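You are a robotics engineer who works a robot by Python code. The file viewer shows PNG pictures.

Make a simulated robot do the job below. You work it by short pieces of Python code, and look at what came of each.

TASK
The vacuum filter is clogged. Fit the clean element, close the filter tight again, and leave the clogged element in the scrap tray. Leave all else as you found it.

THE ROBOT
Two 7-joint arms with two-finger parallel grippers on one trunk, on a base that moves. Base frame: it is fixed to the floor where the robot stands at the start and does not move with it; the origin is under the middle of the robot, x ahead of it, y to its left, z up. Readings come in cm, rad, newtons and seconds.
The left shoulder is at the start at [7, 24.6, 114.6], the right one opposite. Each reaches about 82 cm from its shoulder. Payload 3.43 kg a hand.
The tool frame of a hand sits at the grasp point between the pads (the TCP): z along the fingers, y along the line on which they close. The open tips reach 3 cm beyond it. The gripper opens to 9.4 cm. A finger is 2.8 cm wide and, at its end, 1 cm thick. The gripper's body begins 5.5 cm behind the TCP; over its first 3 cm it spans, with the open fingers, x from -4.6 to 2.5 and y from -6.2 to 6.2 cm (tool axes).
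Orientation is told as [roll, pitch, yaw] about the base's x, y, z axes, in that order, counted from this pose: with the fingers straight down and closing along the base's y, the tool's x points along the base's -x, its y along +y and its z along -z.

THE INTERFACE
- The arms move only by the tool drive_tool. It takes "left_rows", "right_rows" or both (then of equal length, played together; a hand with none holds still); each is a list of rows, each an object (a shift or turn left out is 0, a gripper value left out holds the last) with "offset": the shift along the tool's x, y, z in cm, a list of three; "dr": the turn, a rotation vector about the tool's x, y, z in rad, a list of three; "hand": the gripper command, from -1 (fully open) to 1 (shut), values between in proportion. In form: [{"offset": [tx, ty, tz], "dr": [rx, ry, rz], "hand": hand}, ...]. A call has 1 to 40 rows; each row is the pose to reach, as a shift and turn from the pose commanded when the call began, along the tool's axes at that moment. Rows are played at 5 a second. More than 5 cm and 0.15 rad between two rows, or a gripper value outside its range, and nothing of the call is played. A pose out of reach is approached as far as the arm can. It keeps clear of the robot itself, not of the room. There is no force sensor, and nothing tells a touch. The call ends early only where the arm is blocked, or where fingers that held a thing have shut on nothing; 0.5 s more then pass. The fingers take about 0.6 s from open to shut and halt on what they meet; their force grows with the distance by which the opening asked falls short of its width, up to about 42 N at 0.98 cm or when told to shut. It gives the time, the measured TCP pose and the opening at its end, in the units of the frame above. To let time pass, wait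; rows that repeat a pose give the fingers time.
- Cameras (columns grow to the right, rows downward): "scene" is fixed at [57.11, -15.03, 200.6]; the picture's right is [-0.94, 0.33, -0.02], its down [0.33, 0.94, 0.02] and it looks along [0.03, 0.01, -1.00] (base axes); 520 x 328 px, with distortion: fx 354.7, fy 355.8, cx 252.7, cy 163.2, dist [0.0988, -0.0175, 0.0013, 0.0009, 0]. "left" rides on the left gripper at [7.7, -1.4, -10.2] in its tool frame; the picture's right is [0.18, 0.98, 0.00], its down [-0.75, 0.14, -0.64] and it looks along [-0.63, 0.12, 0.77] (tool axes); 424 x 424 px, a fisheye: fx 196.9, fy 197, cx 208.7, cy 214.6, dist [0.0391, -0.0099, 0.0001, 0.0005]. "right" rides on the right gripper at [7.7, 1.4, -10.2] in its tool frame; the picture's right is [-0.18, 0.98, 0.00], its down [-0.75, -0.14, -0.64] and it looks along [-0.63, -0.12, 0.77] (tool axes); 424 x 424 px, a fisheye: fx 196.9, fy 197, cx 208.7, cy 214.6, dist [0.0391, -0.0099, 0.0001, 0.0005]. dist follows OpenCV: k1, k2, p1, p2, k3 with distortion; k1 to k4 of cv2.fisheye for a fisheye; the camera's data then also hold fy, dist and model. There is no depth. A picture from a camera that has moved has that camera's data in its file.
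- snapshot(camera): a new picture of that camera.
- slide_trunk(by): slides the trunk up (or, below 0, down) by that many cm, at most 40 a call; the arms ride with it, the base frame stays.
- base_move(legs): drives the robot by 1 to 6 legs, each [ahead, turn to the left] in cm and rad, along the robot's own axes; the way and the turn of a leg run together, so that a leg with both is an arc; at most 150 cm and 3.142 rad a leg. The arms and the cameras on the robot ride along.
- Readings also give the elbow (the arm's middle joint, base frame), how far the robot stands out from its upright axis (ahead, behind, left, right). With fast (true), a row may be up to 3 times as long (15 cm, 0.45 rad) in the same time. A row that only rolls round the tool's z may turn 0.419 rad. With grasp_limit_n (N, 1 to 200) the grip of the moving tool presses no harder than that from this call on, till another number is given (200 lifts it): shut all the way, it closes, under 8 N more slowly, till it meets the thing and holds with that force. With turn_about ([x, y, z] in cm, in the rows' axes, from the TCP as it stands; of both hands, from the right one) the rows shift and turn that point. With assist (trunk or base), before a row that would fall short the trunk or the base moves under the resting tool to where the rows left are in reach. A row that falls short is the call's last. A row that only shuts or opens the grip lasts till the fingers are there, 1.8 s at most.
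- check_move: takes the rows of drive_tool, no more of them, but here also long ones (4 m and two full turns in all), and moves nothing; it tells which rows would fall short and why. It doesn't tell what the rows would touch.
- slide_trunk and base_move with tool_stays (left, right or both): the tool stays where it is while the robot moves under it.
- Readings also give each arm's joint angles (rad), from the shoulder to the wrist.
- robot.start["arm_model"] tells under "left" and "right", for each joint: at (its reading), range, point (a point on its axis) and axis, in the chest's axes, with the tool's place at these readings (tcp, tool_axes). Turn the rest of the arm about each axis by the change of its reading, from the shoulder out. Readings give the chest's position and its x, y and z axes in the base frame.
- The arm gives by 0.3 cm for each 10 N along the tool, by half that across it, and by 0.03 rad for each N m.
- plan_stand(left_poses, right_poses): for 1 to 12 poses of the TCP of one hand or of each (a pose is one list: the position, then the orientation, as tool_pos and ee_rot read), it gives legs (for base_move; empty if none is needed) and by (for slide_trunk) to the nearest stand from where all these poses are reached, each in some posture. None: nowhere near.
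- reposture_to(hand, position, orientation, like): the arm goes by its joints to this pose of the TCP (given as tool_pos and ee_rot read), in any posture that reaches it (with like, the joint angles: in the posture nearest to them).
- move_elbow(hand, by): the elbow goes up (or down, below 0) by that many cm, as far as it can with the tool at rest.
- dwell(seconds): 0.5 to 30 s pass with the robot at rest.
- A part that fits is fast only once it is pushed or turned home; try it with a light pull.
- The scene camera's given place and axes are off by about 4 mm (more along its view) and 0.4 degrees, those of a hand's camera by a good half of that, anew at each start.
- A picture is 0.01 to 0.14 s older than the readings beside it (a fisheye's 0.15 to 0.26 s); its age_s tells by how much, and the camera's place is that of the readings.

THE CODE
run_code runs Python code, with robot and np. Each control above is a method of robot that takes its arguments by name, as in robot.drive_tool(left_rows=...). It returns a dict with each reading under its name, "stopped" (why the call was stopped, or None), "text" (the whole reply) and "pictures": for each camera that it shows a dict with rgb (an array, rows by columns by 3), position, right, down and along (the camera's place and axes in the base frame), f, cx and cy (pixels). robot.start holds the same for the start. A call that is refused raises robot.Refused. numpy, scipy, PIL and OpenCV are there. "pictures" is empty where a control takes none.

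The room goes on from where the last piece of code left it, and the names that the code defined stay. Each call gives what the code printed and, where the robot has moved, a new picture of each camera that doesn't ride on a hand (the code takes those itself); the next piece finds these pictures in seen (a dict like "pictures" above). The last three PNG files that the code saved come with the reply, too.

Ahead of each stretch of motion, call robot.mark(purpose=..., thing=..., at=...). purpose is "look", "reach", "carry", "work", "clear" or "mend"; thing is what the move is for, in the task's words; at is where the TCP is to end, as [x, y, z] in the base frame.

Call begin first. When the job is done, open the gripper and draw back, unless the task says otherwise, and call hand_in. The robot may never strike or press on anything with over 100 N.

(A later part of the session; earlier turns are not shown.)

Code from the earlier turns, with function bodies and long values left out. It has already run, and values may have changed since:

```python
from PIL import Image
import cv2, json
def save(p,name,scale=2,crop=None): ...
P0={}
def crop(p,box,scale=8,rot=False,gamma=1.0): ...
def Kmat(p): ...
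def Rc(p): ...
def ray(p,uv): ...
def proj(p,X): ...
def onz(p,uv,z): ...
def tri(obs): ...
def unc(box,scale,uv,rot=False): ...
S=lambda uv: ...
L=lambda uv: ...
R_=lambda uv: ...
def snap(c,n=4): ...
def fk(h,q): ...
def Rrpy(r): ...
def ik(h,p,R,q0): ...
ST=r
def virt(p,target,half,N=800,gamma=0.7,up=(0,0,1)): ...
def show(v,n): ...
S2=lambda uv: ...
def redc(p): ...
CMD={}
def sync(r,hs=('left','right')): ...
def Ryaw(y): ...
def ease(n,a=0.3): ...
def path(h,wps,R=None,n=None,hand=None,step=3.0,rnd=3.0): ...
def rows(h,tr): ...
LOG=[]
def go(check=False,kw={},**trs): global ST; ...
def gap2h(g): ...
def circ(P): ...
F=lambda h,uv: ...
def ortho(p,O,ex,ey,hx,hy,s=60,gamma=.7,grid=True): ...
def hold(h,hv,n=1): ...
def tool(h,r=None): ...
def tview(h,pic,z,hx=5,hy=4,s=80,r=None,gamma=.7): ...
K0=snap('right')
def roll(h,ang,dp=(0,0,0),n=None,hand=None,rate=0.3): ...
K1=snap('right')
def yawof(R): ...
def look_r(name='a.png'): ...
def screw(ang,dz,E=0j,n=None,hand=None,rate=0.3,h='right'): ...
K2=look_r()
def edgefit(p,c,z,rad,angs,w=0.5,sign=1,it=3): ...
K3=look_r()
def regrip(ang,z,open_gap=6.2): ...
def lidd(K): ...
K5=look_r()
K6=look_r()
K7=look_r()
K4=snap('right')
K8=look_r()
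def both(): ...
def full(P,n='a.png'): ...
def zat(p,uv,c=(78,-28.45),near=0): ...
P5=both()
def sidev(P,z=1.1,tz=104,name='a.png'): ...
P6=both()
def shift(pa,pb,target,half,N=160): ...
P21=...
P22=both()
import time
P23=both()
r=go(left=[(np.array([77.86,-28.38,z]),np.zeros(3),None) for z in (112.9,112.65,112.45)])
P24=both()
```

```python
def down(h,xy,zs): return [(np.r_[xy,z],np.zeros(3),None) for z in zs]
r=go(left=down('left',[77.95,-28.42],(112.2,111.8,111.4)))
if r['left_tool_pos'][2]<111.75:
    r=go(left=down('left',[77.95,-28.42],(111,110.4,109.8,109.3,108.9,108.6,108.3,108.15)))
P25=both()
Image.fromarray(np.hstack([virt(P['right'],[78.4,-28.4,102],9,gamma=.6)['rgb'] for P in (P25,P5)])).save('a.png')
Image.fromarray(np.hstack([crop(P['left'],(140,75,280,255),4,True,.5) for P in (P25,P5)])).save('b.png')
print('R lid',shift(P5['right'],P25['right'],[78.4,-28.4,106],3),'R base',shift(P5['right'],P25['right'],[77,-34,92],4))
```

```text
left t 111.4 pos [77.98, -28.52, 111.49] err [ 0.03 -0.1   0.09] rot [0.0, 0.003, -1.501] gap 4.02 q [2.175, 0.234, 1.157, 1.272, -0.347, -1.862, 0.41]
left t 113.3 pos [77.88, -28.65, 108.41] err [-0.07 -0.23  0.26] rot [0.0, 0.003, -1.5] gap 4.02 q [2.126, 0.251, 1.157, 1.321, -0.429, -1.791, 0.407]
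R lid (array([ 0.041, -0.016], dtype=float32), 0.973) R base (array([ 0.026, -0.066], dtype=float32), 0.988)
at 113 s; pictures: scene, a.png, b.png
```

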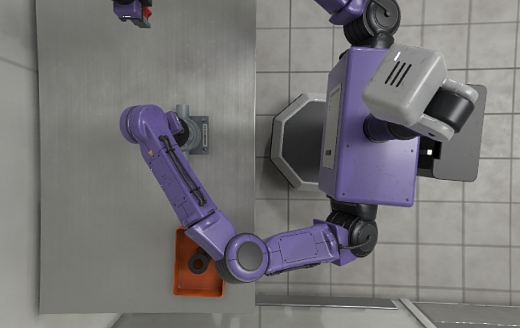

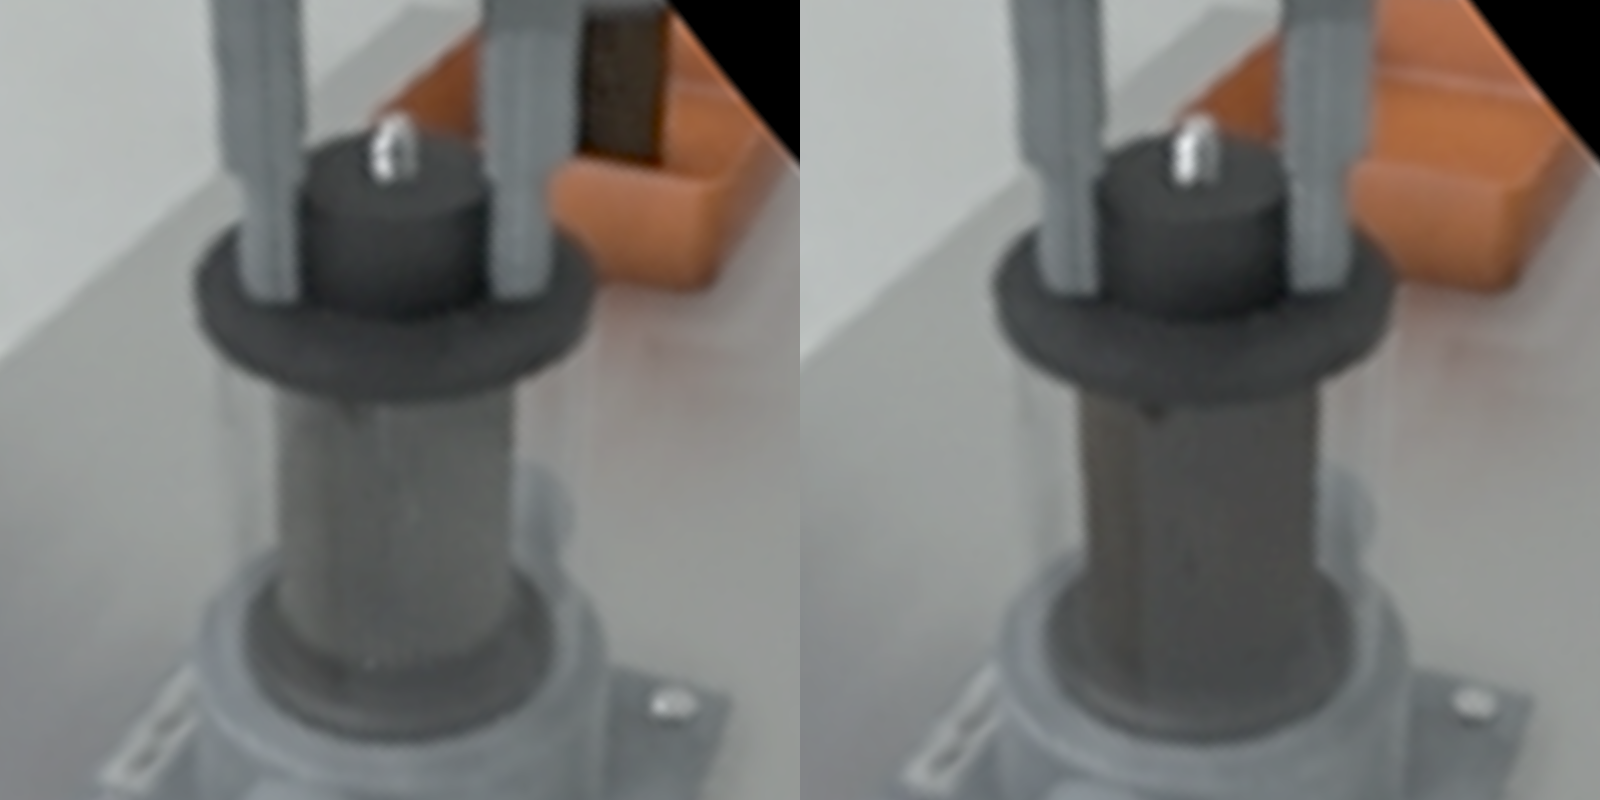

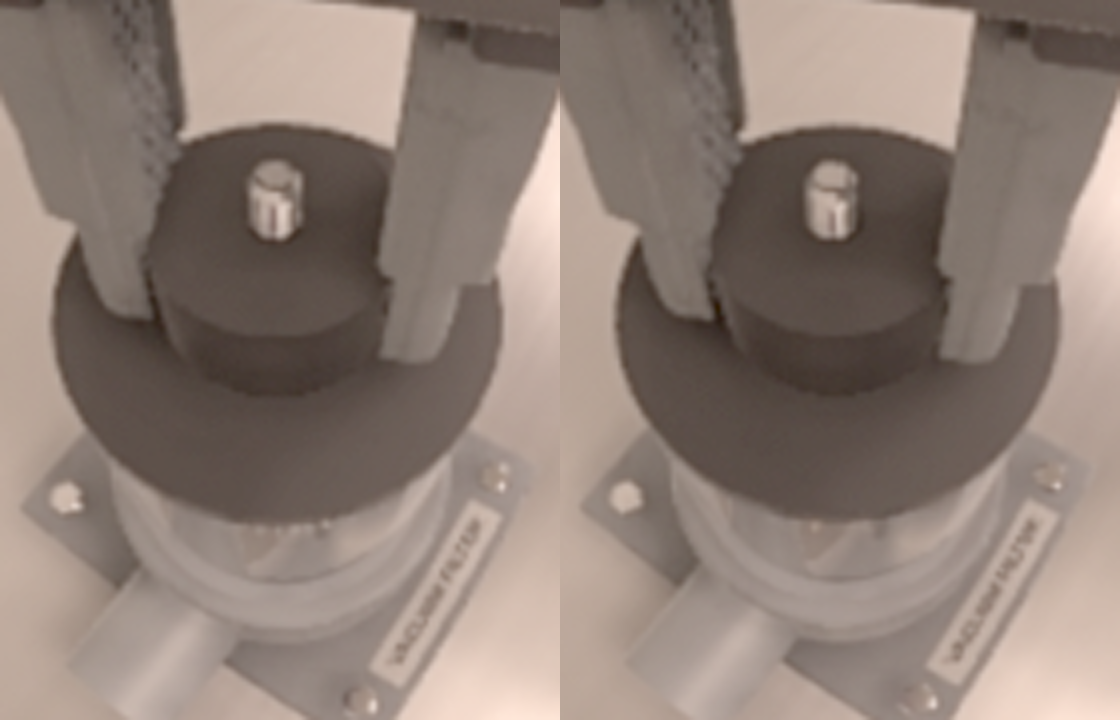

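```python
robot.mark(purpose="clear",thing="filter cover",at=[77.95,-28.42,108.6])
r=go(left=[(np.array([77.95,-28.42,108.6]),np.zeros(3),-1)])
rp=np.mean([x['right_tool_pos'] for x in LOG[-14:]],0);print(rp)
CMD['right']=(rp,Rrpy([-0.002,0.001,2.792]))
tl=path('left',[[77.95,-28.42,117],[61,-7,117]],None,n=14,rnd=5)
rvl=np.array([0,0,0.7]);tl=[(p,rvl*s,None) for (p,_,_),s in zip(tl,np.r_[0,0,0,0,ease(10)])]
tl+=[tl[-1]]*6
tr=[(CMD['right'][0],np.zeros(3),None)]*4+path('right',[[77.9,-28.6,118.5],[77.9,-28.6,113.2]],Ryaw(-1.925),n=16,rnd=4)
print([round(np.linalg.norm(a[0]-b[0])) for a,b in zip(tl,tr)]);print(np.array([t[0] for t in tr[-6:]]).round(1))
c=robot.check_move(left_rows=rows('left',tl),right_rows=rows('right',tr));print(c['text'])
if 'every row' in c['text']:
    robot.mark(purpose="carry",thing="filter's star knob",at=[77.9,-28.6,113.2])
    r=go(left=tl,right=tr)
    P26=both();full(P26);sidev(P26,tz=106,name='b.png')
    print([l for l in r['text'].split('\n') if 'allow' in l])
```

```text
left t 114.0 pos [77.92, -28.52, 108.59] err [-0.03 -0.1  -0.01] rot [0.0, 0.003, -1.5] gap 9.41 q [2.131, 0.253, 1.155, 1.323, -0.422, -1.794, 0.407]
[ 73.32571429 -57.015      112.99714286]
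[29, 29, 29, 29, 31, 33, 34, 35, 36, 36, 36, 35, 34, 32, 30, 28, 27, 28, 28, 28]
[[ 77.3 -32.3 117.8]
 [ 77.7 -29.7 117.7]
 [ 77.9 -28.6 116. ]
 [ 77.9 -28.6 114.4]
 [ 77.9 -28.6 113.5]
 [ 77.9 -28.6 113.2]]
every row is in reach
left t 118.4 pos [61.0, -6.96, 117.0] err [0.   0.04 0.  ] rot [0.0, -0.002, -2.201] gap 9.41 q [2.557, 0.998, 1.333, 2.262, -0.063, -2.108, 0.195]
right t 118.4 pos [77.96, -28.6, 113.21] err [0.06 0.   0.01] rot [-0.002, 0.005, -1.929] gap 4.13 q [1.733, -0.017, 1.906, 0.991, -0.614, -2.515, -2.747]
["left joints allow a turn about the tool's z of: [4.014, -2.967]", "right joints allow a turn about the tool's z of: [5.585, -0.524]"]
at 118 s; pictures: scene, a.png, b.png
```

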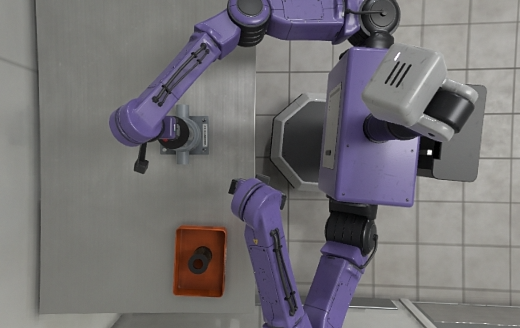

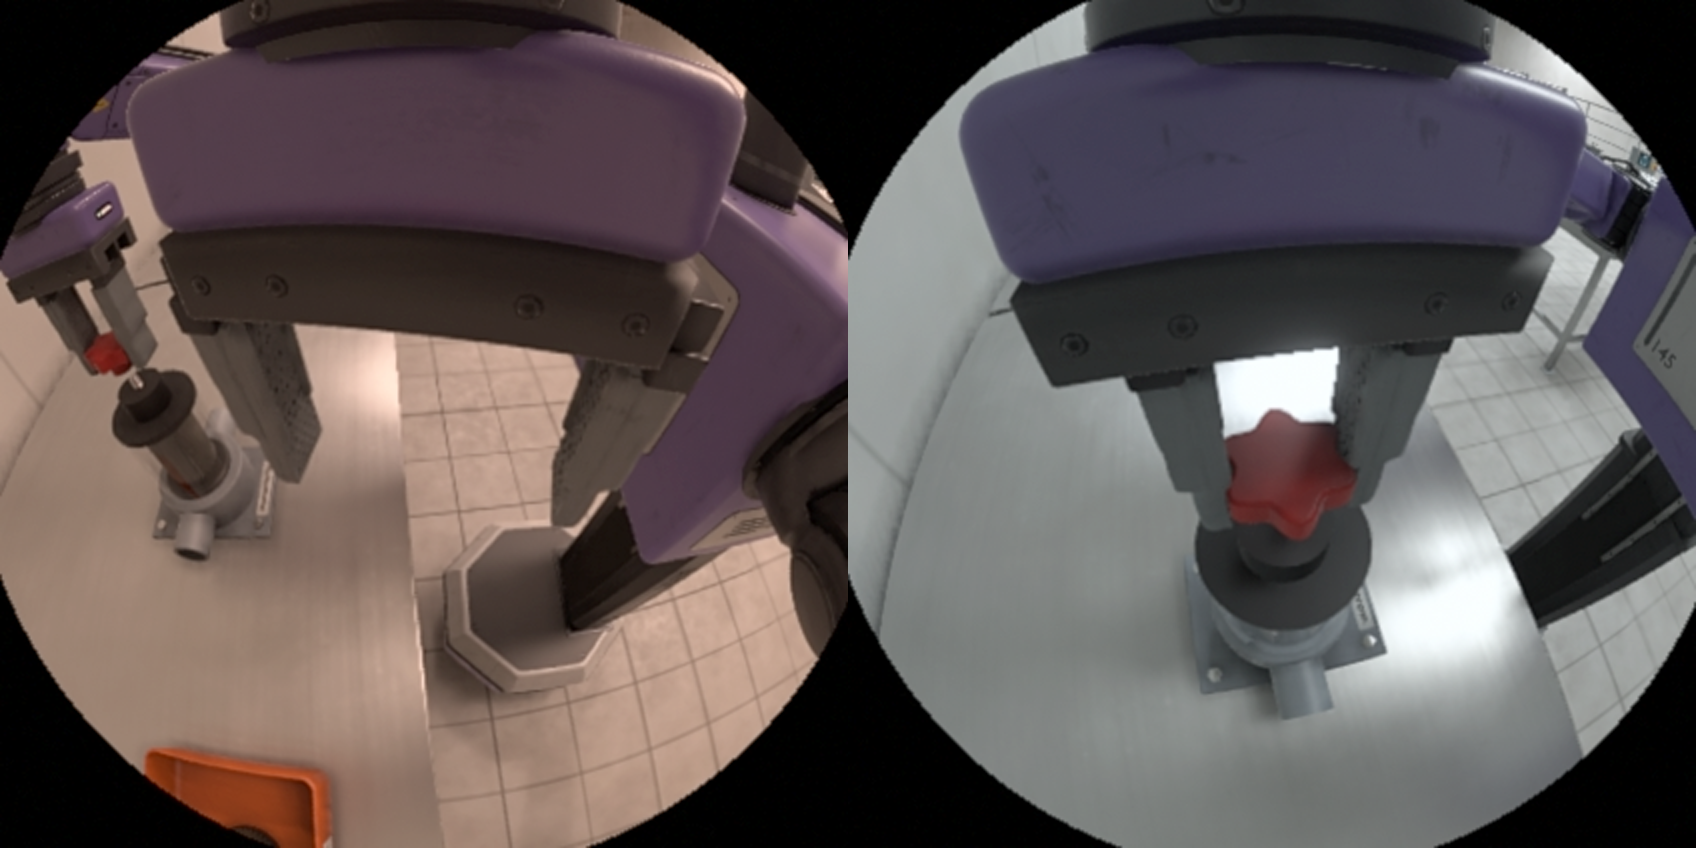

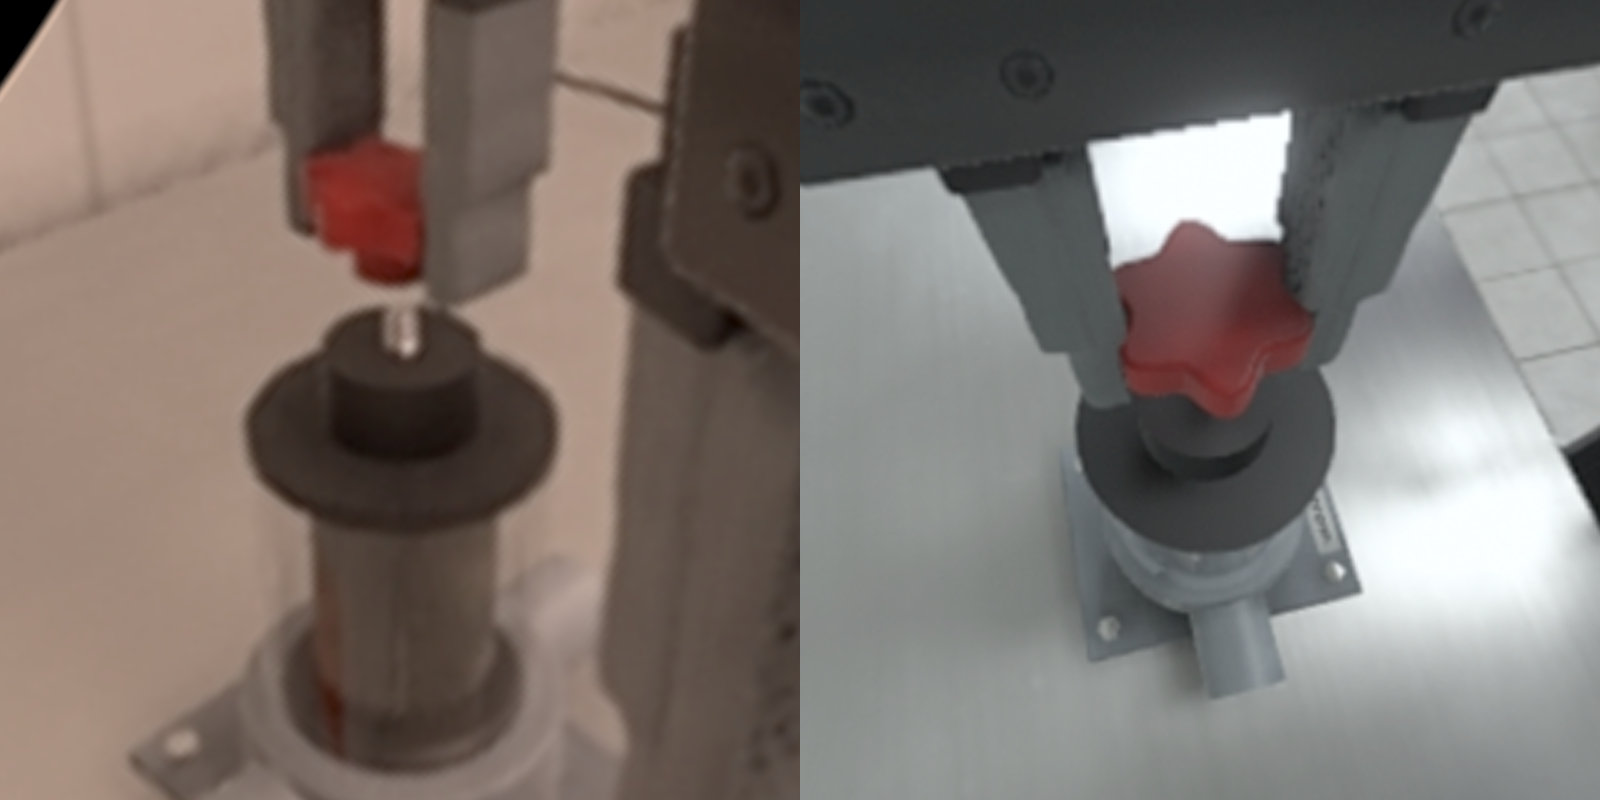

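```python
V=virt(P26['left'],[78,-28.4,109],4);show(V,'a.png');print(V['right'],V['along'])
def toolcam(K):
    # nominal camera in an upright frame with the TCP at the origin, yaw 0
    q=dict(K);p0=P0['right']
    q.update(position=np.array([-7.7,1.4,10.2]),right=p0['right'],down=p0['down'],along=p0['along']);return q
def knobxy(K,ref,z=-1.3):
    f=lambda K:ortho(toolcam(K),[0,0,z],[0,-1,0],[-1,0,0],3,3.5,30,1.0,False).astype(np.float32)
    g=lambda im:np.clip(((im[...,0]-im[...,1])/(im[...,0]+im[...,1]+10))/0.12,0,1)
    W=np.eye(2,3,dtype=np.float32);cc,W=cv2.findTransformECC(g(f(ref)),g(f(K)),W,cv2.MOTION_TRANSLATION,(3,100,1e-6),None,9)
    return np.array([-W[1,2],-W[0,2]])/30
for n,K,zz in [('K0',K0,111.0),('K2',K2,111.1),('K3',K3,111.12),('K5',K5,111.2),('K6',K6,111.33),('K7',K7,111.43),('K4',K4,111.36),('K8',K8,112.0),('now',P26['right'],113.21)]:
    q=toolcam(K);z=104.7-zz
    c,rad,e=edgefit(q,(0,0),z,4.45,np.arange(-85,86,4),w=.8)
    o=q['position'];s=4.47/rad;c2=o[:2]+(c-o[:2])*s
    k=knobxy(K,K7)
    print(n,'lid',c,rad,'scaled',c2.round(2),round(o[2]+(z-o[2])*s,2),'knob',k.round(2),'diff',(c-k).round(2),(c2-k).round(2))
```

```text
[-0.90186506 -0.43201784  0.        ] [ 0.37461053 -0.7820236  -0.49810245]
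K0 lid [ 0.047 -0.262] 4.497 scaled [ 0.   -0.25] -6.2 knob [ 0.47 -0.03] diff [-0.42 -0.23] [-0.47 -0.22]
K2 lid [ 0.105 -0.266] 4.52 scaled [ 0.02 -0.25] -6.22 knob [ 0.51 -0.04] diff [-0.4  -0.23] [-0.49 -0.21]
K3 lid [ 0.049 -0.264] 4.495 scaled [ 0.01 -0.25] -6.33 knob [ 0.46 -0.03] diff [-0.41 -0.24] [-0.46 -0.23]
K5 lid [-0.3   -0.258] 4.503 scaled [-0.35 -0.25] -6.38 knob [ 0.11 -0.  ] diff [-0.41 -0.25] [-0.47 -0.24]
K6 lid [-0.426 -0.258] 4.5 scaled [-0.47 -0.25] -6.52 knob [-0.01  0.01] diff [-0.42 -0.26] [-0.47 -0.25]
K7 lid [-0.441 -0.269] 4.52 scaled [-0.52 -0.25] -6.54 knob [-0.  0.] diff [-0.44 -0.27] [-0.52 -0.25]
K4 lid [-0.472 -0.268] 4.505 scaled [-0.53 -0.26] -6.53 knob [ 0.01 -0.04] diff [-0.48 -0.22] [-0.54 -0.21]
K8 lid [-0.472 -0.462] 4.479 scaled [-0.49 -0.46] -7.26 knob [-0.04 -0.01] diff [-0.43 -0.46] [-0.44 -0.45]
now lid [-0.303 -0.297] 4.475 scaled [-0.31 -0.3 ] -8.49 knob [-0.01 -0.01] diff [-0.29 -0.29] [-0.3  -0.29]
at 118 s; pictures: a.png
```

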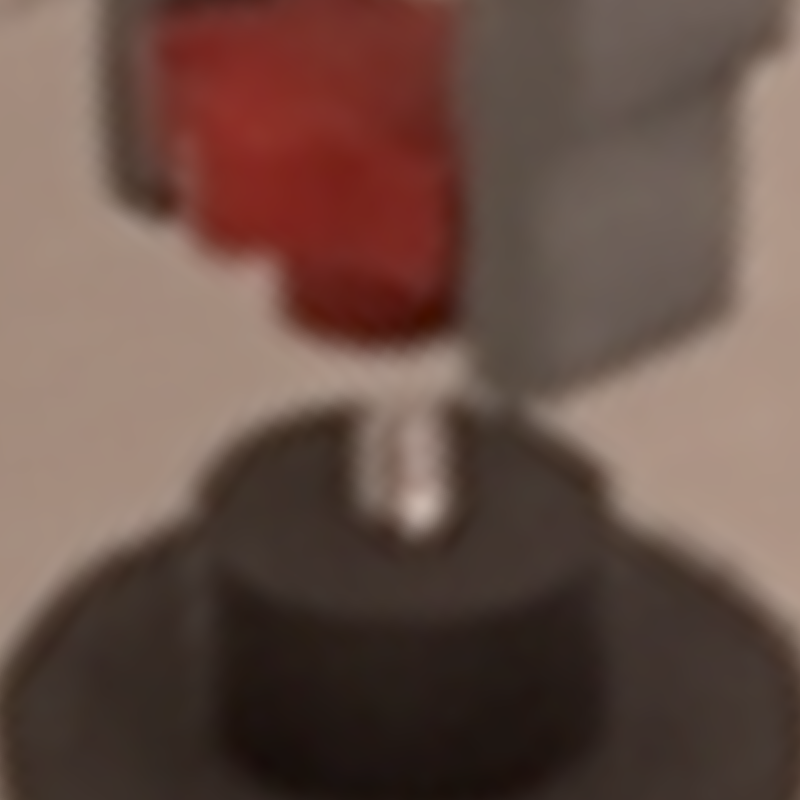

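```python
robot.mark(purpose="carry",thing="filter's star knob",at=[77.78,-28.75,111.2])
r=go(right=down('right',[77.78,-28.75],(112.9,112.5,112.1,111.75,111.45,111.2)))
def meas(K,zz=111.3):
    q=toolcam(K);z=104.7-zz
    c,rad,e=edgefit(q,(0,0),z,4.45,np.arange(-85,86,4),w=.8)
    o=q['position'];s=4.47/rad;c2=o[:2]+(c-o[:2])*s;k=knobxy(K,K7)
    print('lid',c2.round(2),round(o[2]+(z-o[2])*s,2),'knob',k.round(2),'diff',(c2-k).round(2))
def chk():
    P=both();meas(P['right'])
    Image.fromarray(np.hstack([virt(P['left'],[78,-28.4,108],5)['rgb'],tview('right',P['right'],1.3,hy=5)])).save('a.png');return P
P27=chk()
```

```text
right t 119.9 pos [77.97, -28.69, 111.53] err [0.19 0.06 0.33] rot [-0.001, 0.003, -1.931] gap 4.13 q [1.691, 0.009, 1.904, 1.045, -0.665, -2.48, -2.756]
lid [-0.55 -0.28] -6.67 knob [-0.05  0.  ] diff [-0.5  -0.28]
at 120 s; pictures: scene, a.png
```

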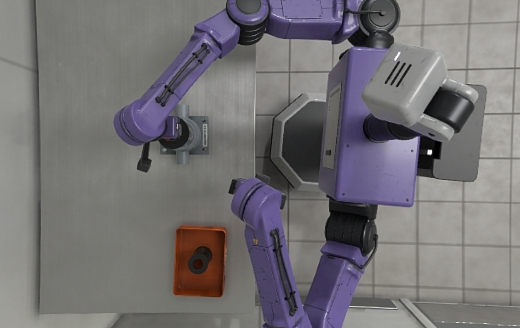

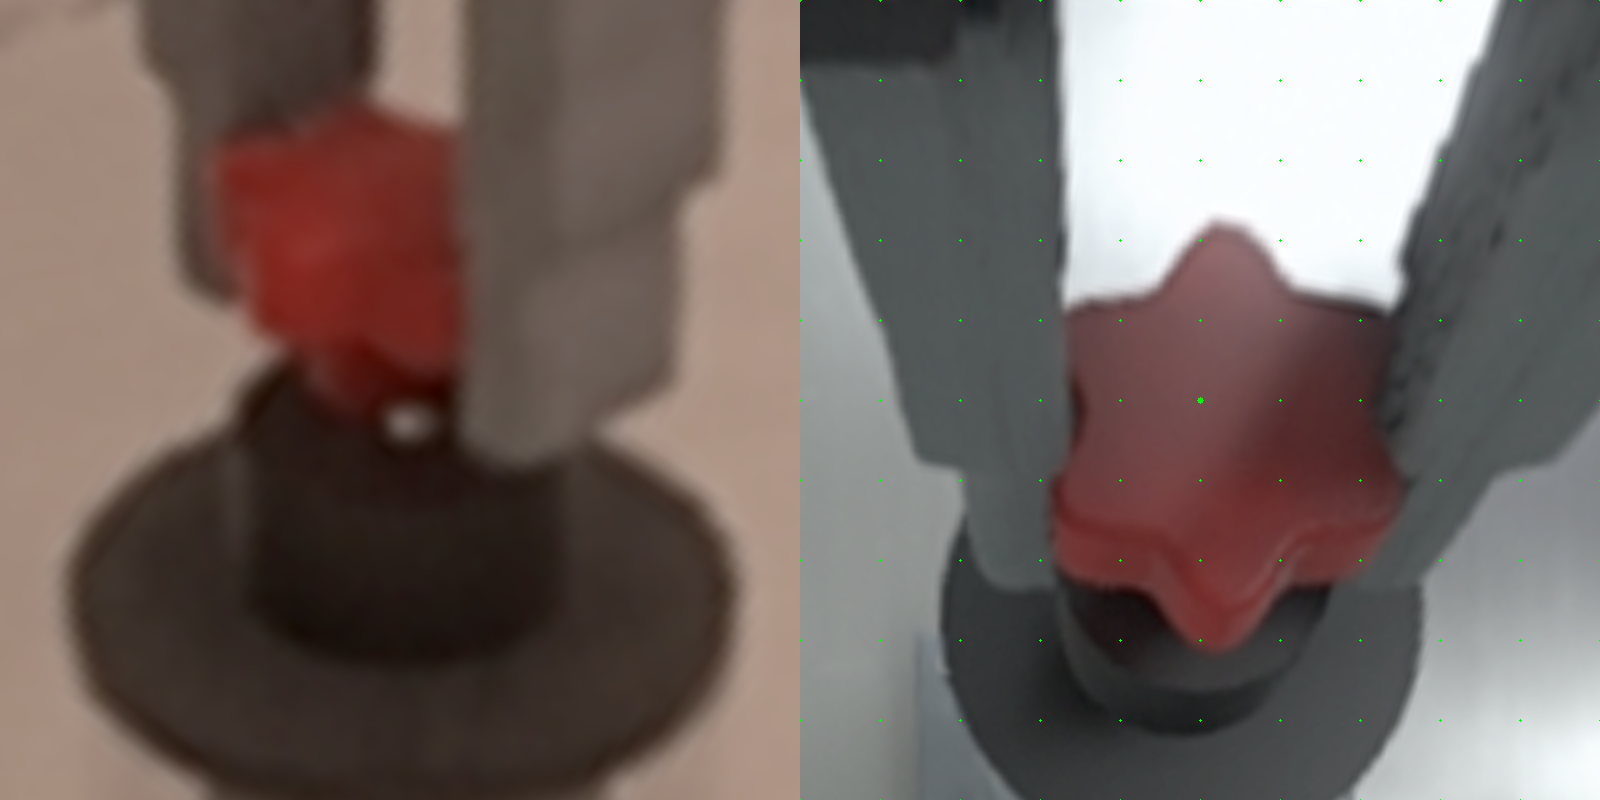

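```python
C=np.array([77.93,-28.45])
robot.mark(purpose="work",thing="filter's star knob",at=[77.93,-28.45,111.0])
t=screw(np.radians(-300),-0.12,-0.3+0j,rate=.25)
t+=[(t[-1][0]+[0,0,.35],t[-1][1],None),(t[-1][0]+[0,0,.7],t[-1][1],None)]
r=go(right=t);IN=300
P28=chk();print([l for l in r['text'].split('\n') if 'allow' in l],yawof(CMD['right'][1]))
```

```text
right t 124.7 pos [78.12, -28.77, 111.31] err [-0.   -0.09 -0.47] rot [0.0, 0.001, -0.878] gap 4.13 q [2.374, -0.204, 0.691, 1.018, 0.171, -1.688, 1.676]
lid [-0.58 -0.24] -6.48 knob [ 0.   -0.04] diff [-0.59 -0.2 ]
["right joints allow a turn about the tool's z of: [0.524, -5.76]"] -0.8778024488034024
at 125 s; pictures: scene, a.png
```

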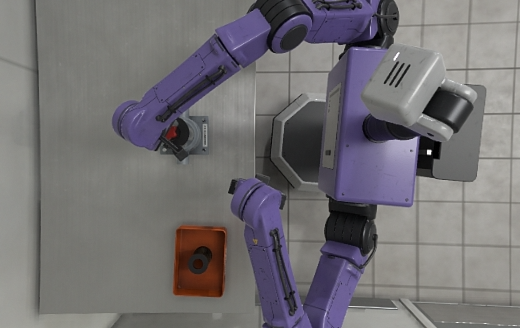

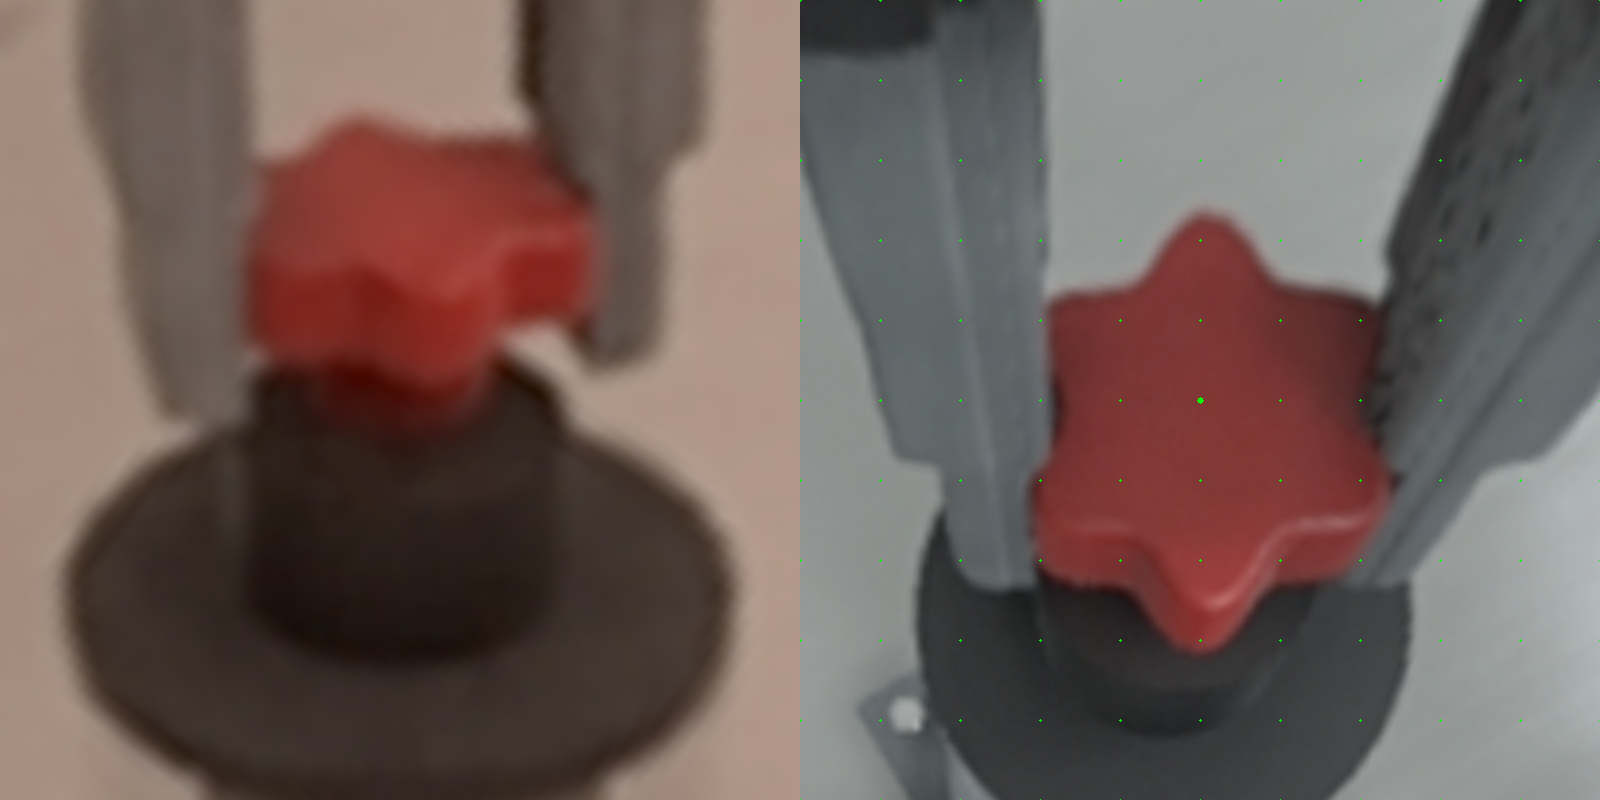

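```python
C=np.array([77.95,-28.45])
def lag():
    d=ST['right_ee_rot'][2]-yawof(CMD['right'][1]);return round((d+np.pi)%(2*np.pi)-np.pi,3)
for z in (111.3,111.2):
    r=regrip(np.radians(300),z);meas(snap('right'))
    if r['stopped'] or abs(r['right_finger_gap']-4.14)>.15: break
    r=go(right=screw(np.radians(-300),-0.12));IN+=300;print('IN',IN,'lag',lag())
    P29=chk()
    if r['stopped'] or abs(lag())>.015: break
```

```text
right t 129.9 pos [78.09, -28.3, 111.26] err [ 0.14  0.15 -0.04] rot [-0.001, 0.002, -1.924] gap 4.13 q [1.688, -0.009, 1.909, 1.028, -0.674, -2.478, -2.765]
lid [-0.07 -0.29] -6.51 knob [ 0.45 -0.04] diff [-0.52 -0.25]
right t 134.1 pos [77.86, -28.2, 111.23] err [-0.09  0.25  0.05] rot [-0.002, 0.004, -0.886] gap 4.13 q [2.384, -0.211, 0.679, 1.031, 0.187, -1.672, 1.672]
IN 600 lag -0.008
lid [-0.09 -0.22] -6.34 knob [ 0.54 -0.07] diff [-0.63 -0.15]
right t 139.6 pos [77.97, -28.25, 111.24] err [0.02 0.2  0.04] rot [-0.002, 0.002, -1.928] gap 4.19 q [1.686, -0.007, 1.906, 1.031, -0.674, -2.477, -2.763]
lid [-0.12 -0.28] -6.36 knob [ 0.43 -0.04] diff [-0.55 -0.24]
right t 143.7 pos [77.91, -28.3, 110.98] err [-0.04  0.15 -0.1 ] rot [-0.003, 0.002, -0.888] gap 4.18 q [2.379, -0.211, 0.684, 1.03, 0.175, -1.672, 1.681]
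IN 900 lag -0.01
lid [-0.14 -0.22] -6.22 knob [ 0.52 -0.08] diff [-0.66 -0.14]
at 144 s; pictures: scene, a.png
```

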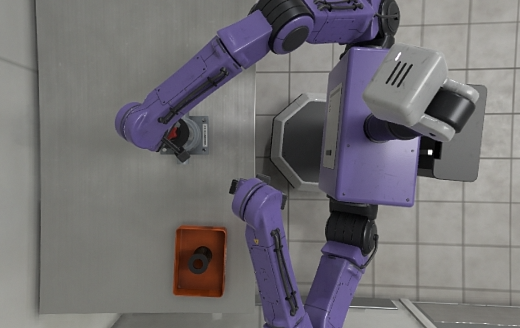

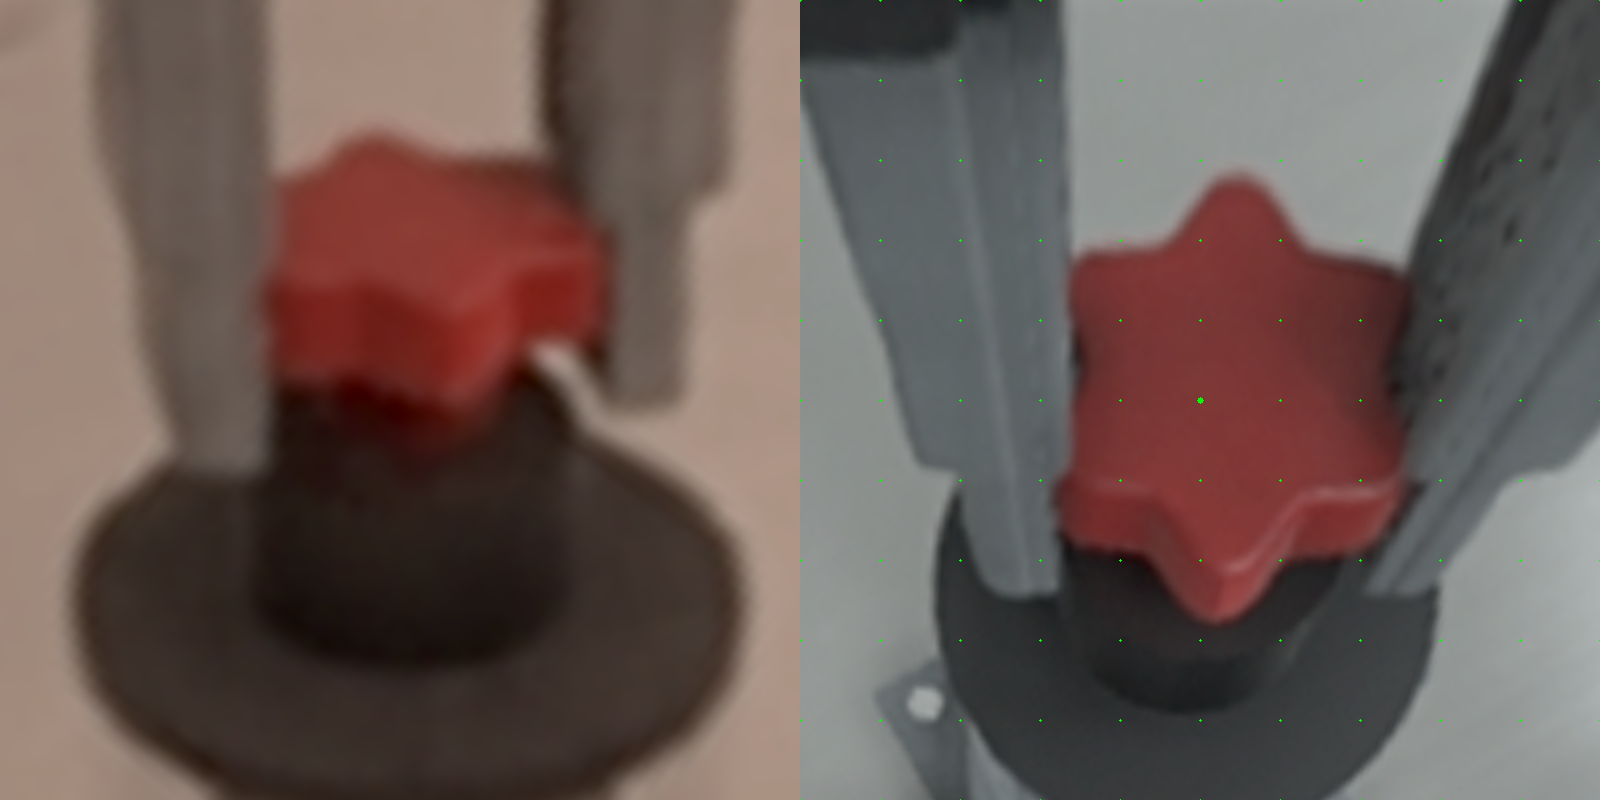

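```python
C=np.array([77.96,-28.58])
r=regrip(np.radians(300),111.1);meas(snap('right'))
if not r['stopped'] and abs(r['right_finger_gap']-4.14)<.15:
    r=go(right=screw(np.radians(-300),-0.1));IN+=300;print('IN',IN,'lag',lag())
P30=chk()
```

```text
right t 148.9 pos [77.83, -28.35, 111.05] err [-0.13  0.23 -0.05] rot [0.0, 0.001, -1.926] gap 4.22 q [1.693, 0.0, 1.892, 1.035, -0.675, -2.457, -2.777]
lid [-0.25 -0.29] -6.26 knob [ 0.3  -0.04] diff [-0.55 -0.26]
right t 153.0 pos [78.05, -28.46, 110.83] err [ 0.09  0.12 -0.17] rot [0.0, 0.005, -0.885] gap 4.18 q [2.381, -0.211, 0.677, 1.033, 0.185, -1.669, 1.667]
IN 1200 lag -0.007
lid [-0.23 -0.23] -6.13 knob [ 0.38 -0.07] diff [-0.61 -0.16]
at 153 s; pictures: scene, a.png
```

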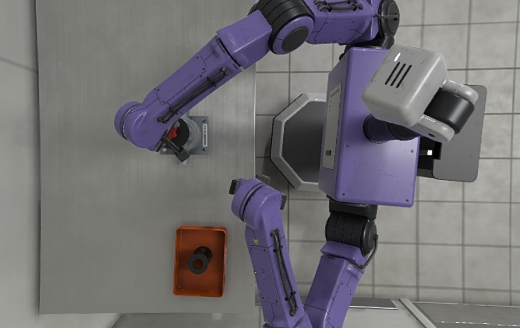

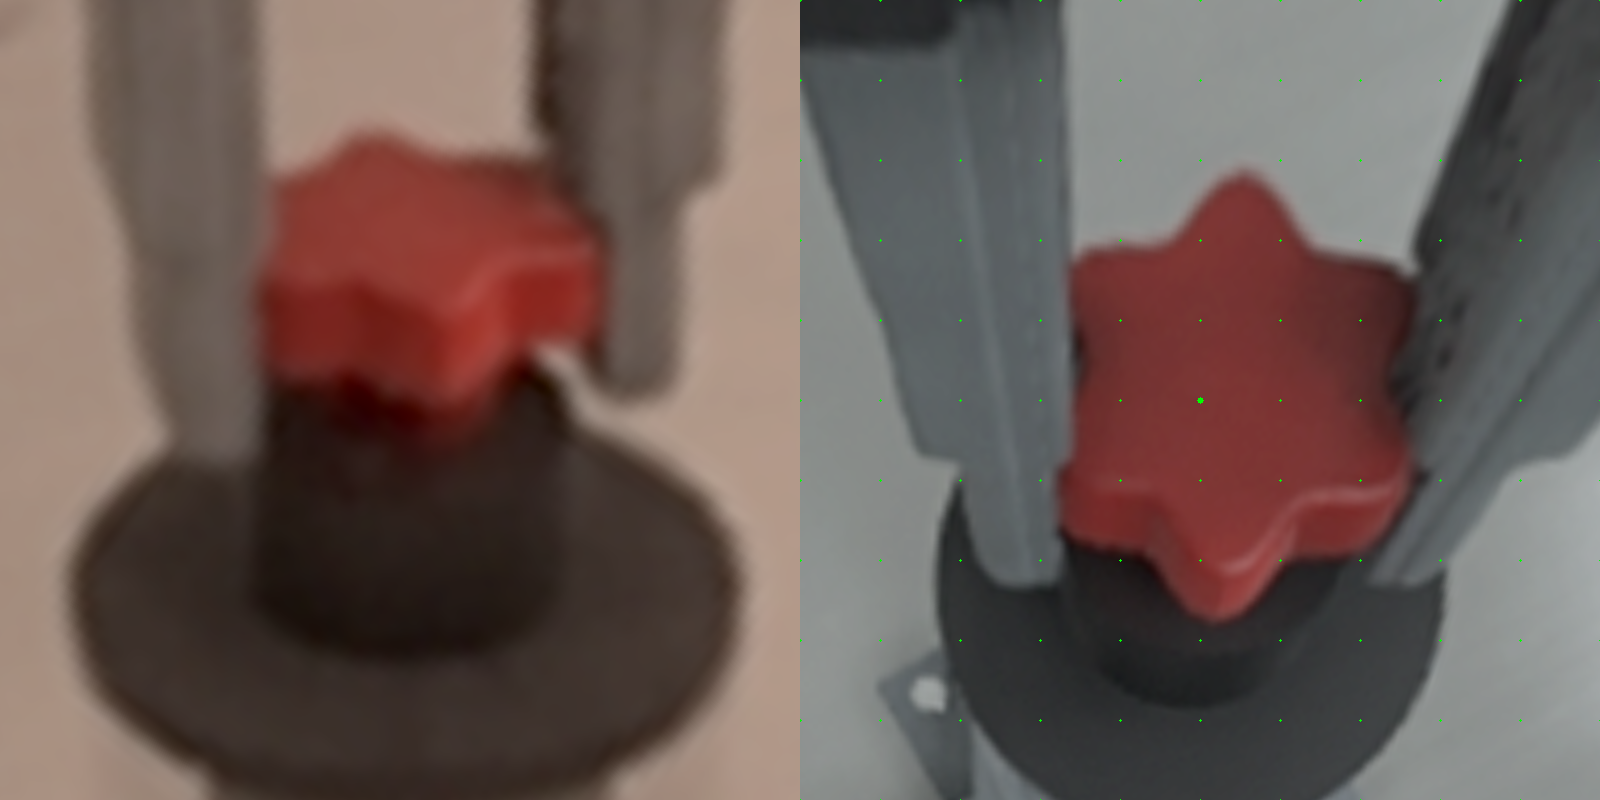

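```python
def knobaff(K,ref,z=-1.3):
    f=lambda K:ortho(toolcam(K),[0,0,z],[0,-1,0],[-1,0,0],3,3.5,30,1.0,False).astype(np.float32)
    def g(im):
        m=((im[...,0]-im[...,1])/(im[...,0]+im[...,1]+10))>0.1
        return cv2.GaussianBlur(m.astype(np.float32),(0,0),2)
    k=knobxy(K,ref);W=np.array([[1,0,-k[1]*30],[0,1,-k[0]*30]],np.float32)
    cc,W=cv2.findTransformECC(g(f(ref)),g(f(K)),W,cv2.MOTION_EUCLIDEAN,(3,200,1e-7),None,5)
    return round(float(np.degrees(np.arctan2(W[1,0],W[0,0]))),1)
for n,K in [('K0',K0),('K1',K1),('K2',K2),('K3',K3),('K5',K5),('K6',K6),('K4',K4),('27',P27['right']),('28',P28['right']),('29',P29['right']),('30',P30['right'])]: print(n,'cw deg',knobaff(K,K7))
for P in (P29,P30):
    print('knob',shift(P28['left'],P['left'],[78,-28.4,110],1.2),'lid',shift(P28['left'],P['left'],[76.5,-25.5,104.8],2.5))
```

```text
K0 cw deg -1.7
K1 cw deg -0.5
K2 cw deg -2.0
K3 cw deg -1.7
K5 cw deg -0.6
K6 cw deg -0.3
K4 cw deg 0.2
27 cw deg 0.0
28 cw deg 0.7
29 cw deg 1.4
30 cw deg 2.2
knob (array([-0.086,  0.18 ], dtype=float32), 0.971) lid (array([-0.039,  0.006], dtype=float32), 0.989)
knob (array([-0.058,  0.267], dtype=float32), 0.954) lid (array([ 0.002, -0.   ], dtype=float32), 0.999)
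at 153 s; pictures: none, as the robot has not moved
```

```python
r=regrip(np.radians(297),111.0);K=snap('right');meas(K);g0=r['right_finger_gap'];a0=knobaff(K,K7);print(a0,lag())
for d in (70,35,30,25,25,25,25,25,20,20):
    r=go(right=screw(np.radians(-d),-0.125*d/360,rate=.2));IN+=d
    K=snap('right',2);a=knobaff(K,K7);print('IN',IN,'lag',lag(),'knob',a)
    if r['stopped'] or lag()>.004 or a<a0-1.2 or abs(r['right_finger_gap']-g0)>.1: break
P31=chk()
```

```text
right t 158.2 pos [78.02, -28.48, 110.79] err [ 0.06  0.1  -0.21] rot [-0.003, 0.001, -1.977] gap 4.15 q [1.691, 0.003, 1.887, 1.042, -0.677, -2.45, -2.728]
lid [-0.26 -0.28] -6.11 knob [ 0.33 -0.04] diff [-0.59 -0.24]
0.5 0.0
right t 160.1 pos [77.84, -28.35, 110.92] err [-0.12  0.23 -0.06] rot [-0.002, -0.001, 3.085] gap 4.15 q [1.876, 0.033, 1.587, 1.04, -0.559, -2.169, -1.716]
IN 1270 lag 0.001 knob -0.6
right t 161.3 pos [77.85, -28.33, 110.91] err [-0.11  0.25 -0.05] rot [-0.001, 0.0, 2.477] gap 4.15 q [1.963, 0.028, 1.442, 1.042, -0.482, -2.054, -1.197]
IN 1305 lag 0.004 knob 0.6
right t 162.3 pos [77.88, -28.31, 110.9] err [-0.08  0.27 -0.05] rot [0.003, -0.001, 1.955] gap 4.15 q [2.033, 0.012, 1.325, 1.037, -0.405, -1.976, -0.747]
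IN 1335 lag 0.005 knob -0.2
lid [-0.2  -0.23] -6.0 knob [ 0.43 -0.07] diff [-0.62 -0.16]
at 162 s; pictures: scene, a.png
```

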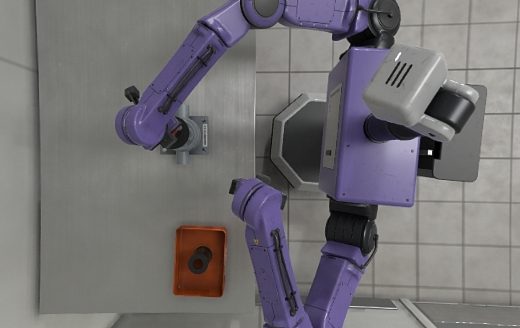

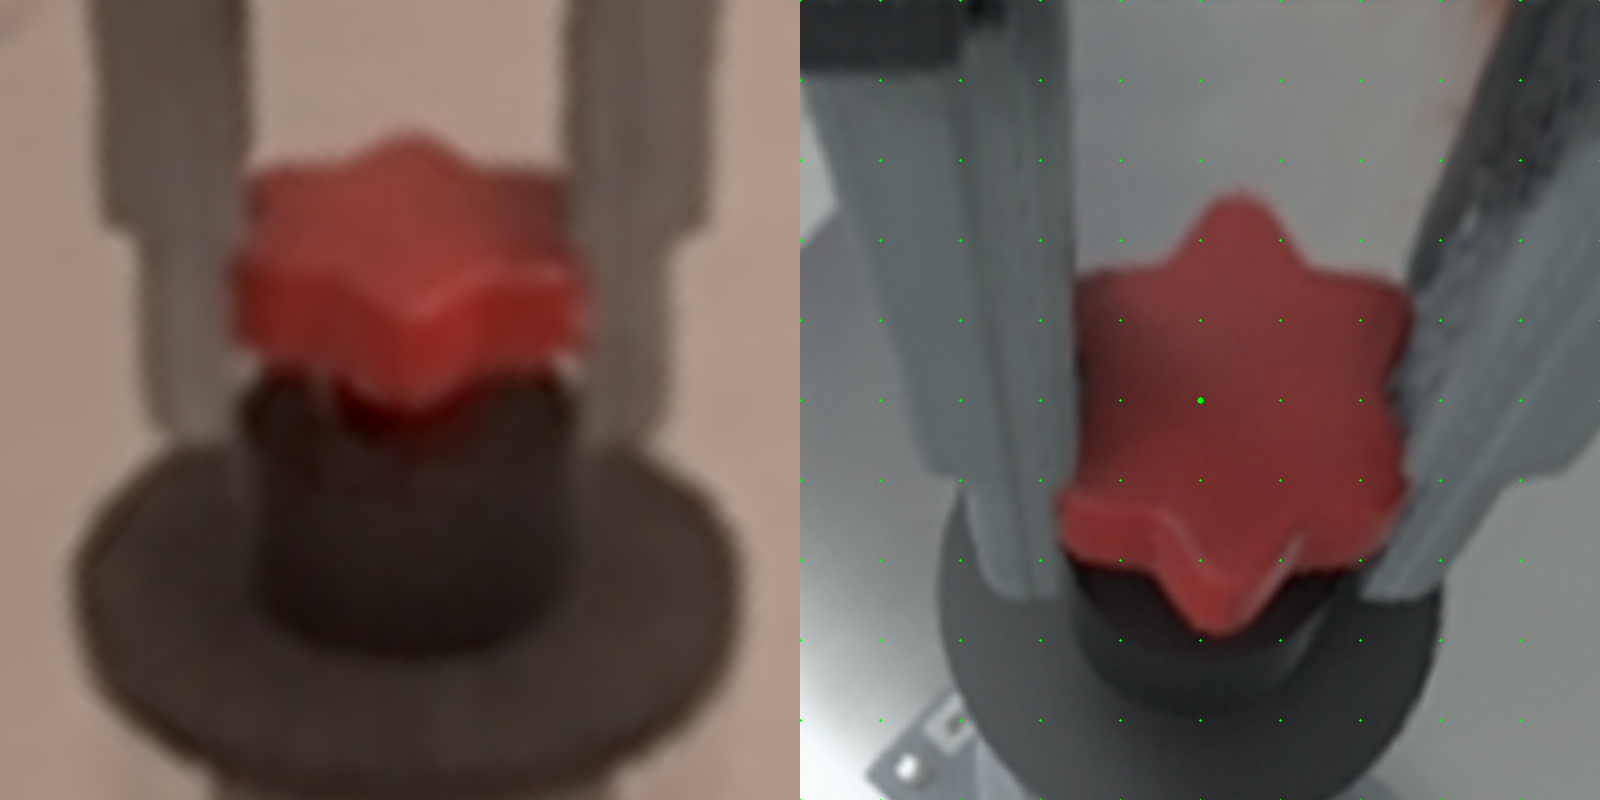

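```python
for d in (25,25,25,25,25,20,20):
    r=go(right=screw(np.radians(-d),-0.125*d/360,rate=.2));IN+=d
    K=snap('right',2);a=knobaff(K,K7);print('IN',IN,'lag',lag(),'knob',a)
    if r['stopped'] or lag()>.014 or a<-2 or abs(r['right_finger_gap']-g0)>.1: break
P31=chk()
```

```text
right t 163.3 pos [77.97, -28.31, 110.79] err [ 0.01  0.27 -0.15] rot [0.003, -0.001, 1.515] gap 4.15 q [2.086, -0.005, 1.232, 1.037, -0.34, -1.915, -0.367]
IN 1360 lag 0.002 knob 2.0
right t 164.3 pos [77.98, -28.32, 110.78] err [ 0.02  0.26 -0.16] rot [0.004, -0.002, 1.079] gap 4.15 q [2.155, -0.033, 1.112, 1.038, -0.248, -1.84, -0.009]
IN 1385 lag 0.002 knob 1.3
right t 165.3 pos [78.0, -28.33, 110.77] err [ 0.04  0.25 -0.16] rot [0.005, -0.001, 0.64] gap 4.15 q [2.211, -0.061, 1.014, 1.038, -0.164, -1.787, 0.368]
IN 1410 lag -0.001 knob 1.4
right t 166.3 pos [78.0, -28.35, 110.76] err [ 0.04  0.23 -0.16] rot [0.004, -0.002, 0.207] gap 4.15 q [2.26, -0.094, 0.927, 1.038, -0.084, -1.745, 0.744]
IN 1435 lag 0.003 knob 1.6
right t 167.4 pos [78.0, -28.36, 110.76] err [ 0.04  0.22 -0.15] rot [0.0, 0.001, -0.217] gap 4.15 q [2.318, -0.138, 0.819, 1.044, 0.023, -1.698, 1.094]
IN 1460 lag 0.015 knob 1.5
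lid [-0.26 -0.23] -6.01 knob [ 0.42 -0.09] diff [-0.68 -0.13]
at 167 s; pictures: scene, a.png
```

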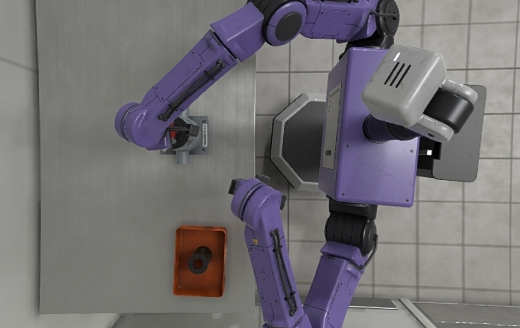

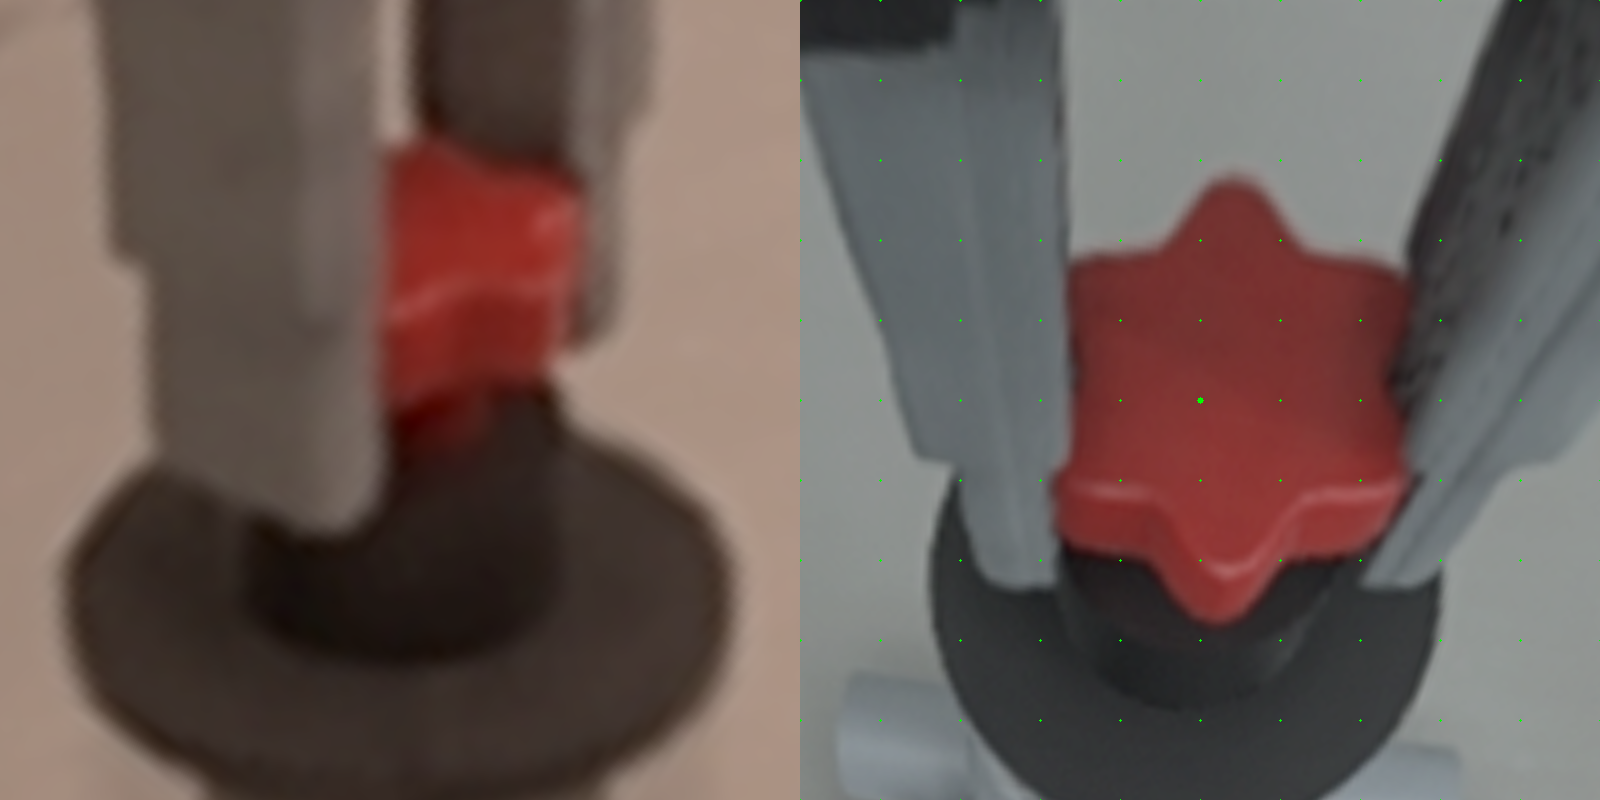

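```python
r=go(right=screw(np.radians(-15),0,n=3));IN+=15
P32=chk();print('IN',IN,'lag',lag(),'knob',knobaff(P32['right'],P31['right']))
print([l for l in r['text'].split('\n') if 'allow' in l])
```

```text
right t 168.4 pos [78.14, -28.44, 110.74] err [ 0.18  0.14 -0.17] rot [0.001, 0.003, -0.465] gap 4.15 q [2.334, -0.159, 0.777, 1.037, 0.068, -1.689, 1.314]
lid [-0.28 -0.23] -5.98 knob [ 0.39 -0.09] diff [-0.67 -0.14]
IN 1475 lag 0.029 knob -0.8
["right joints allow a turn about the tool's z of: [1.047, -5.236]"]
at 168 s; pictures: scene, a.png
```

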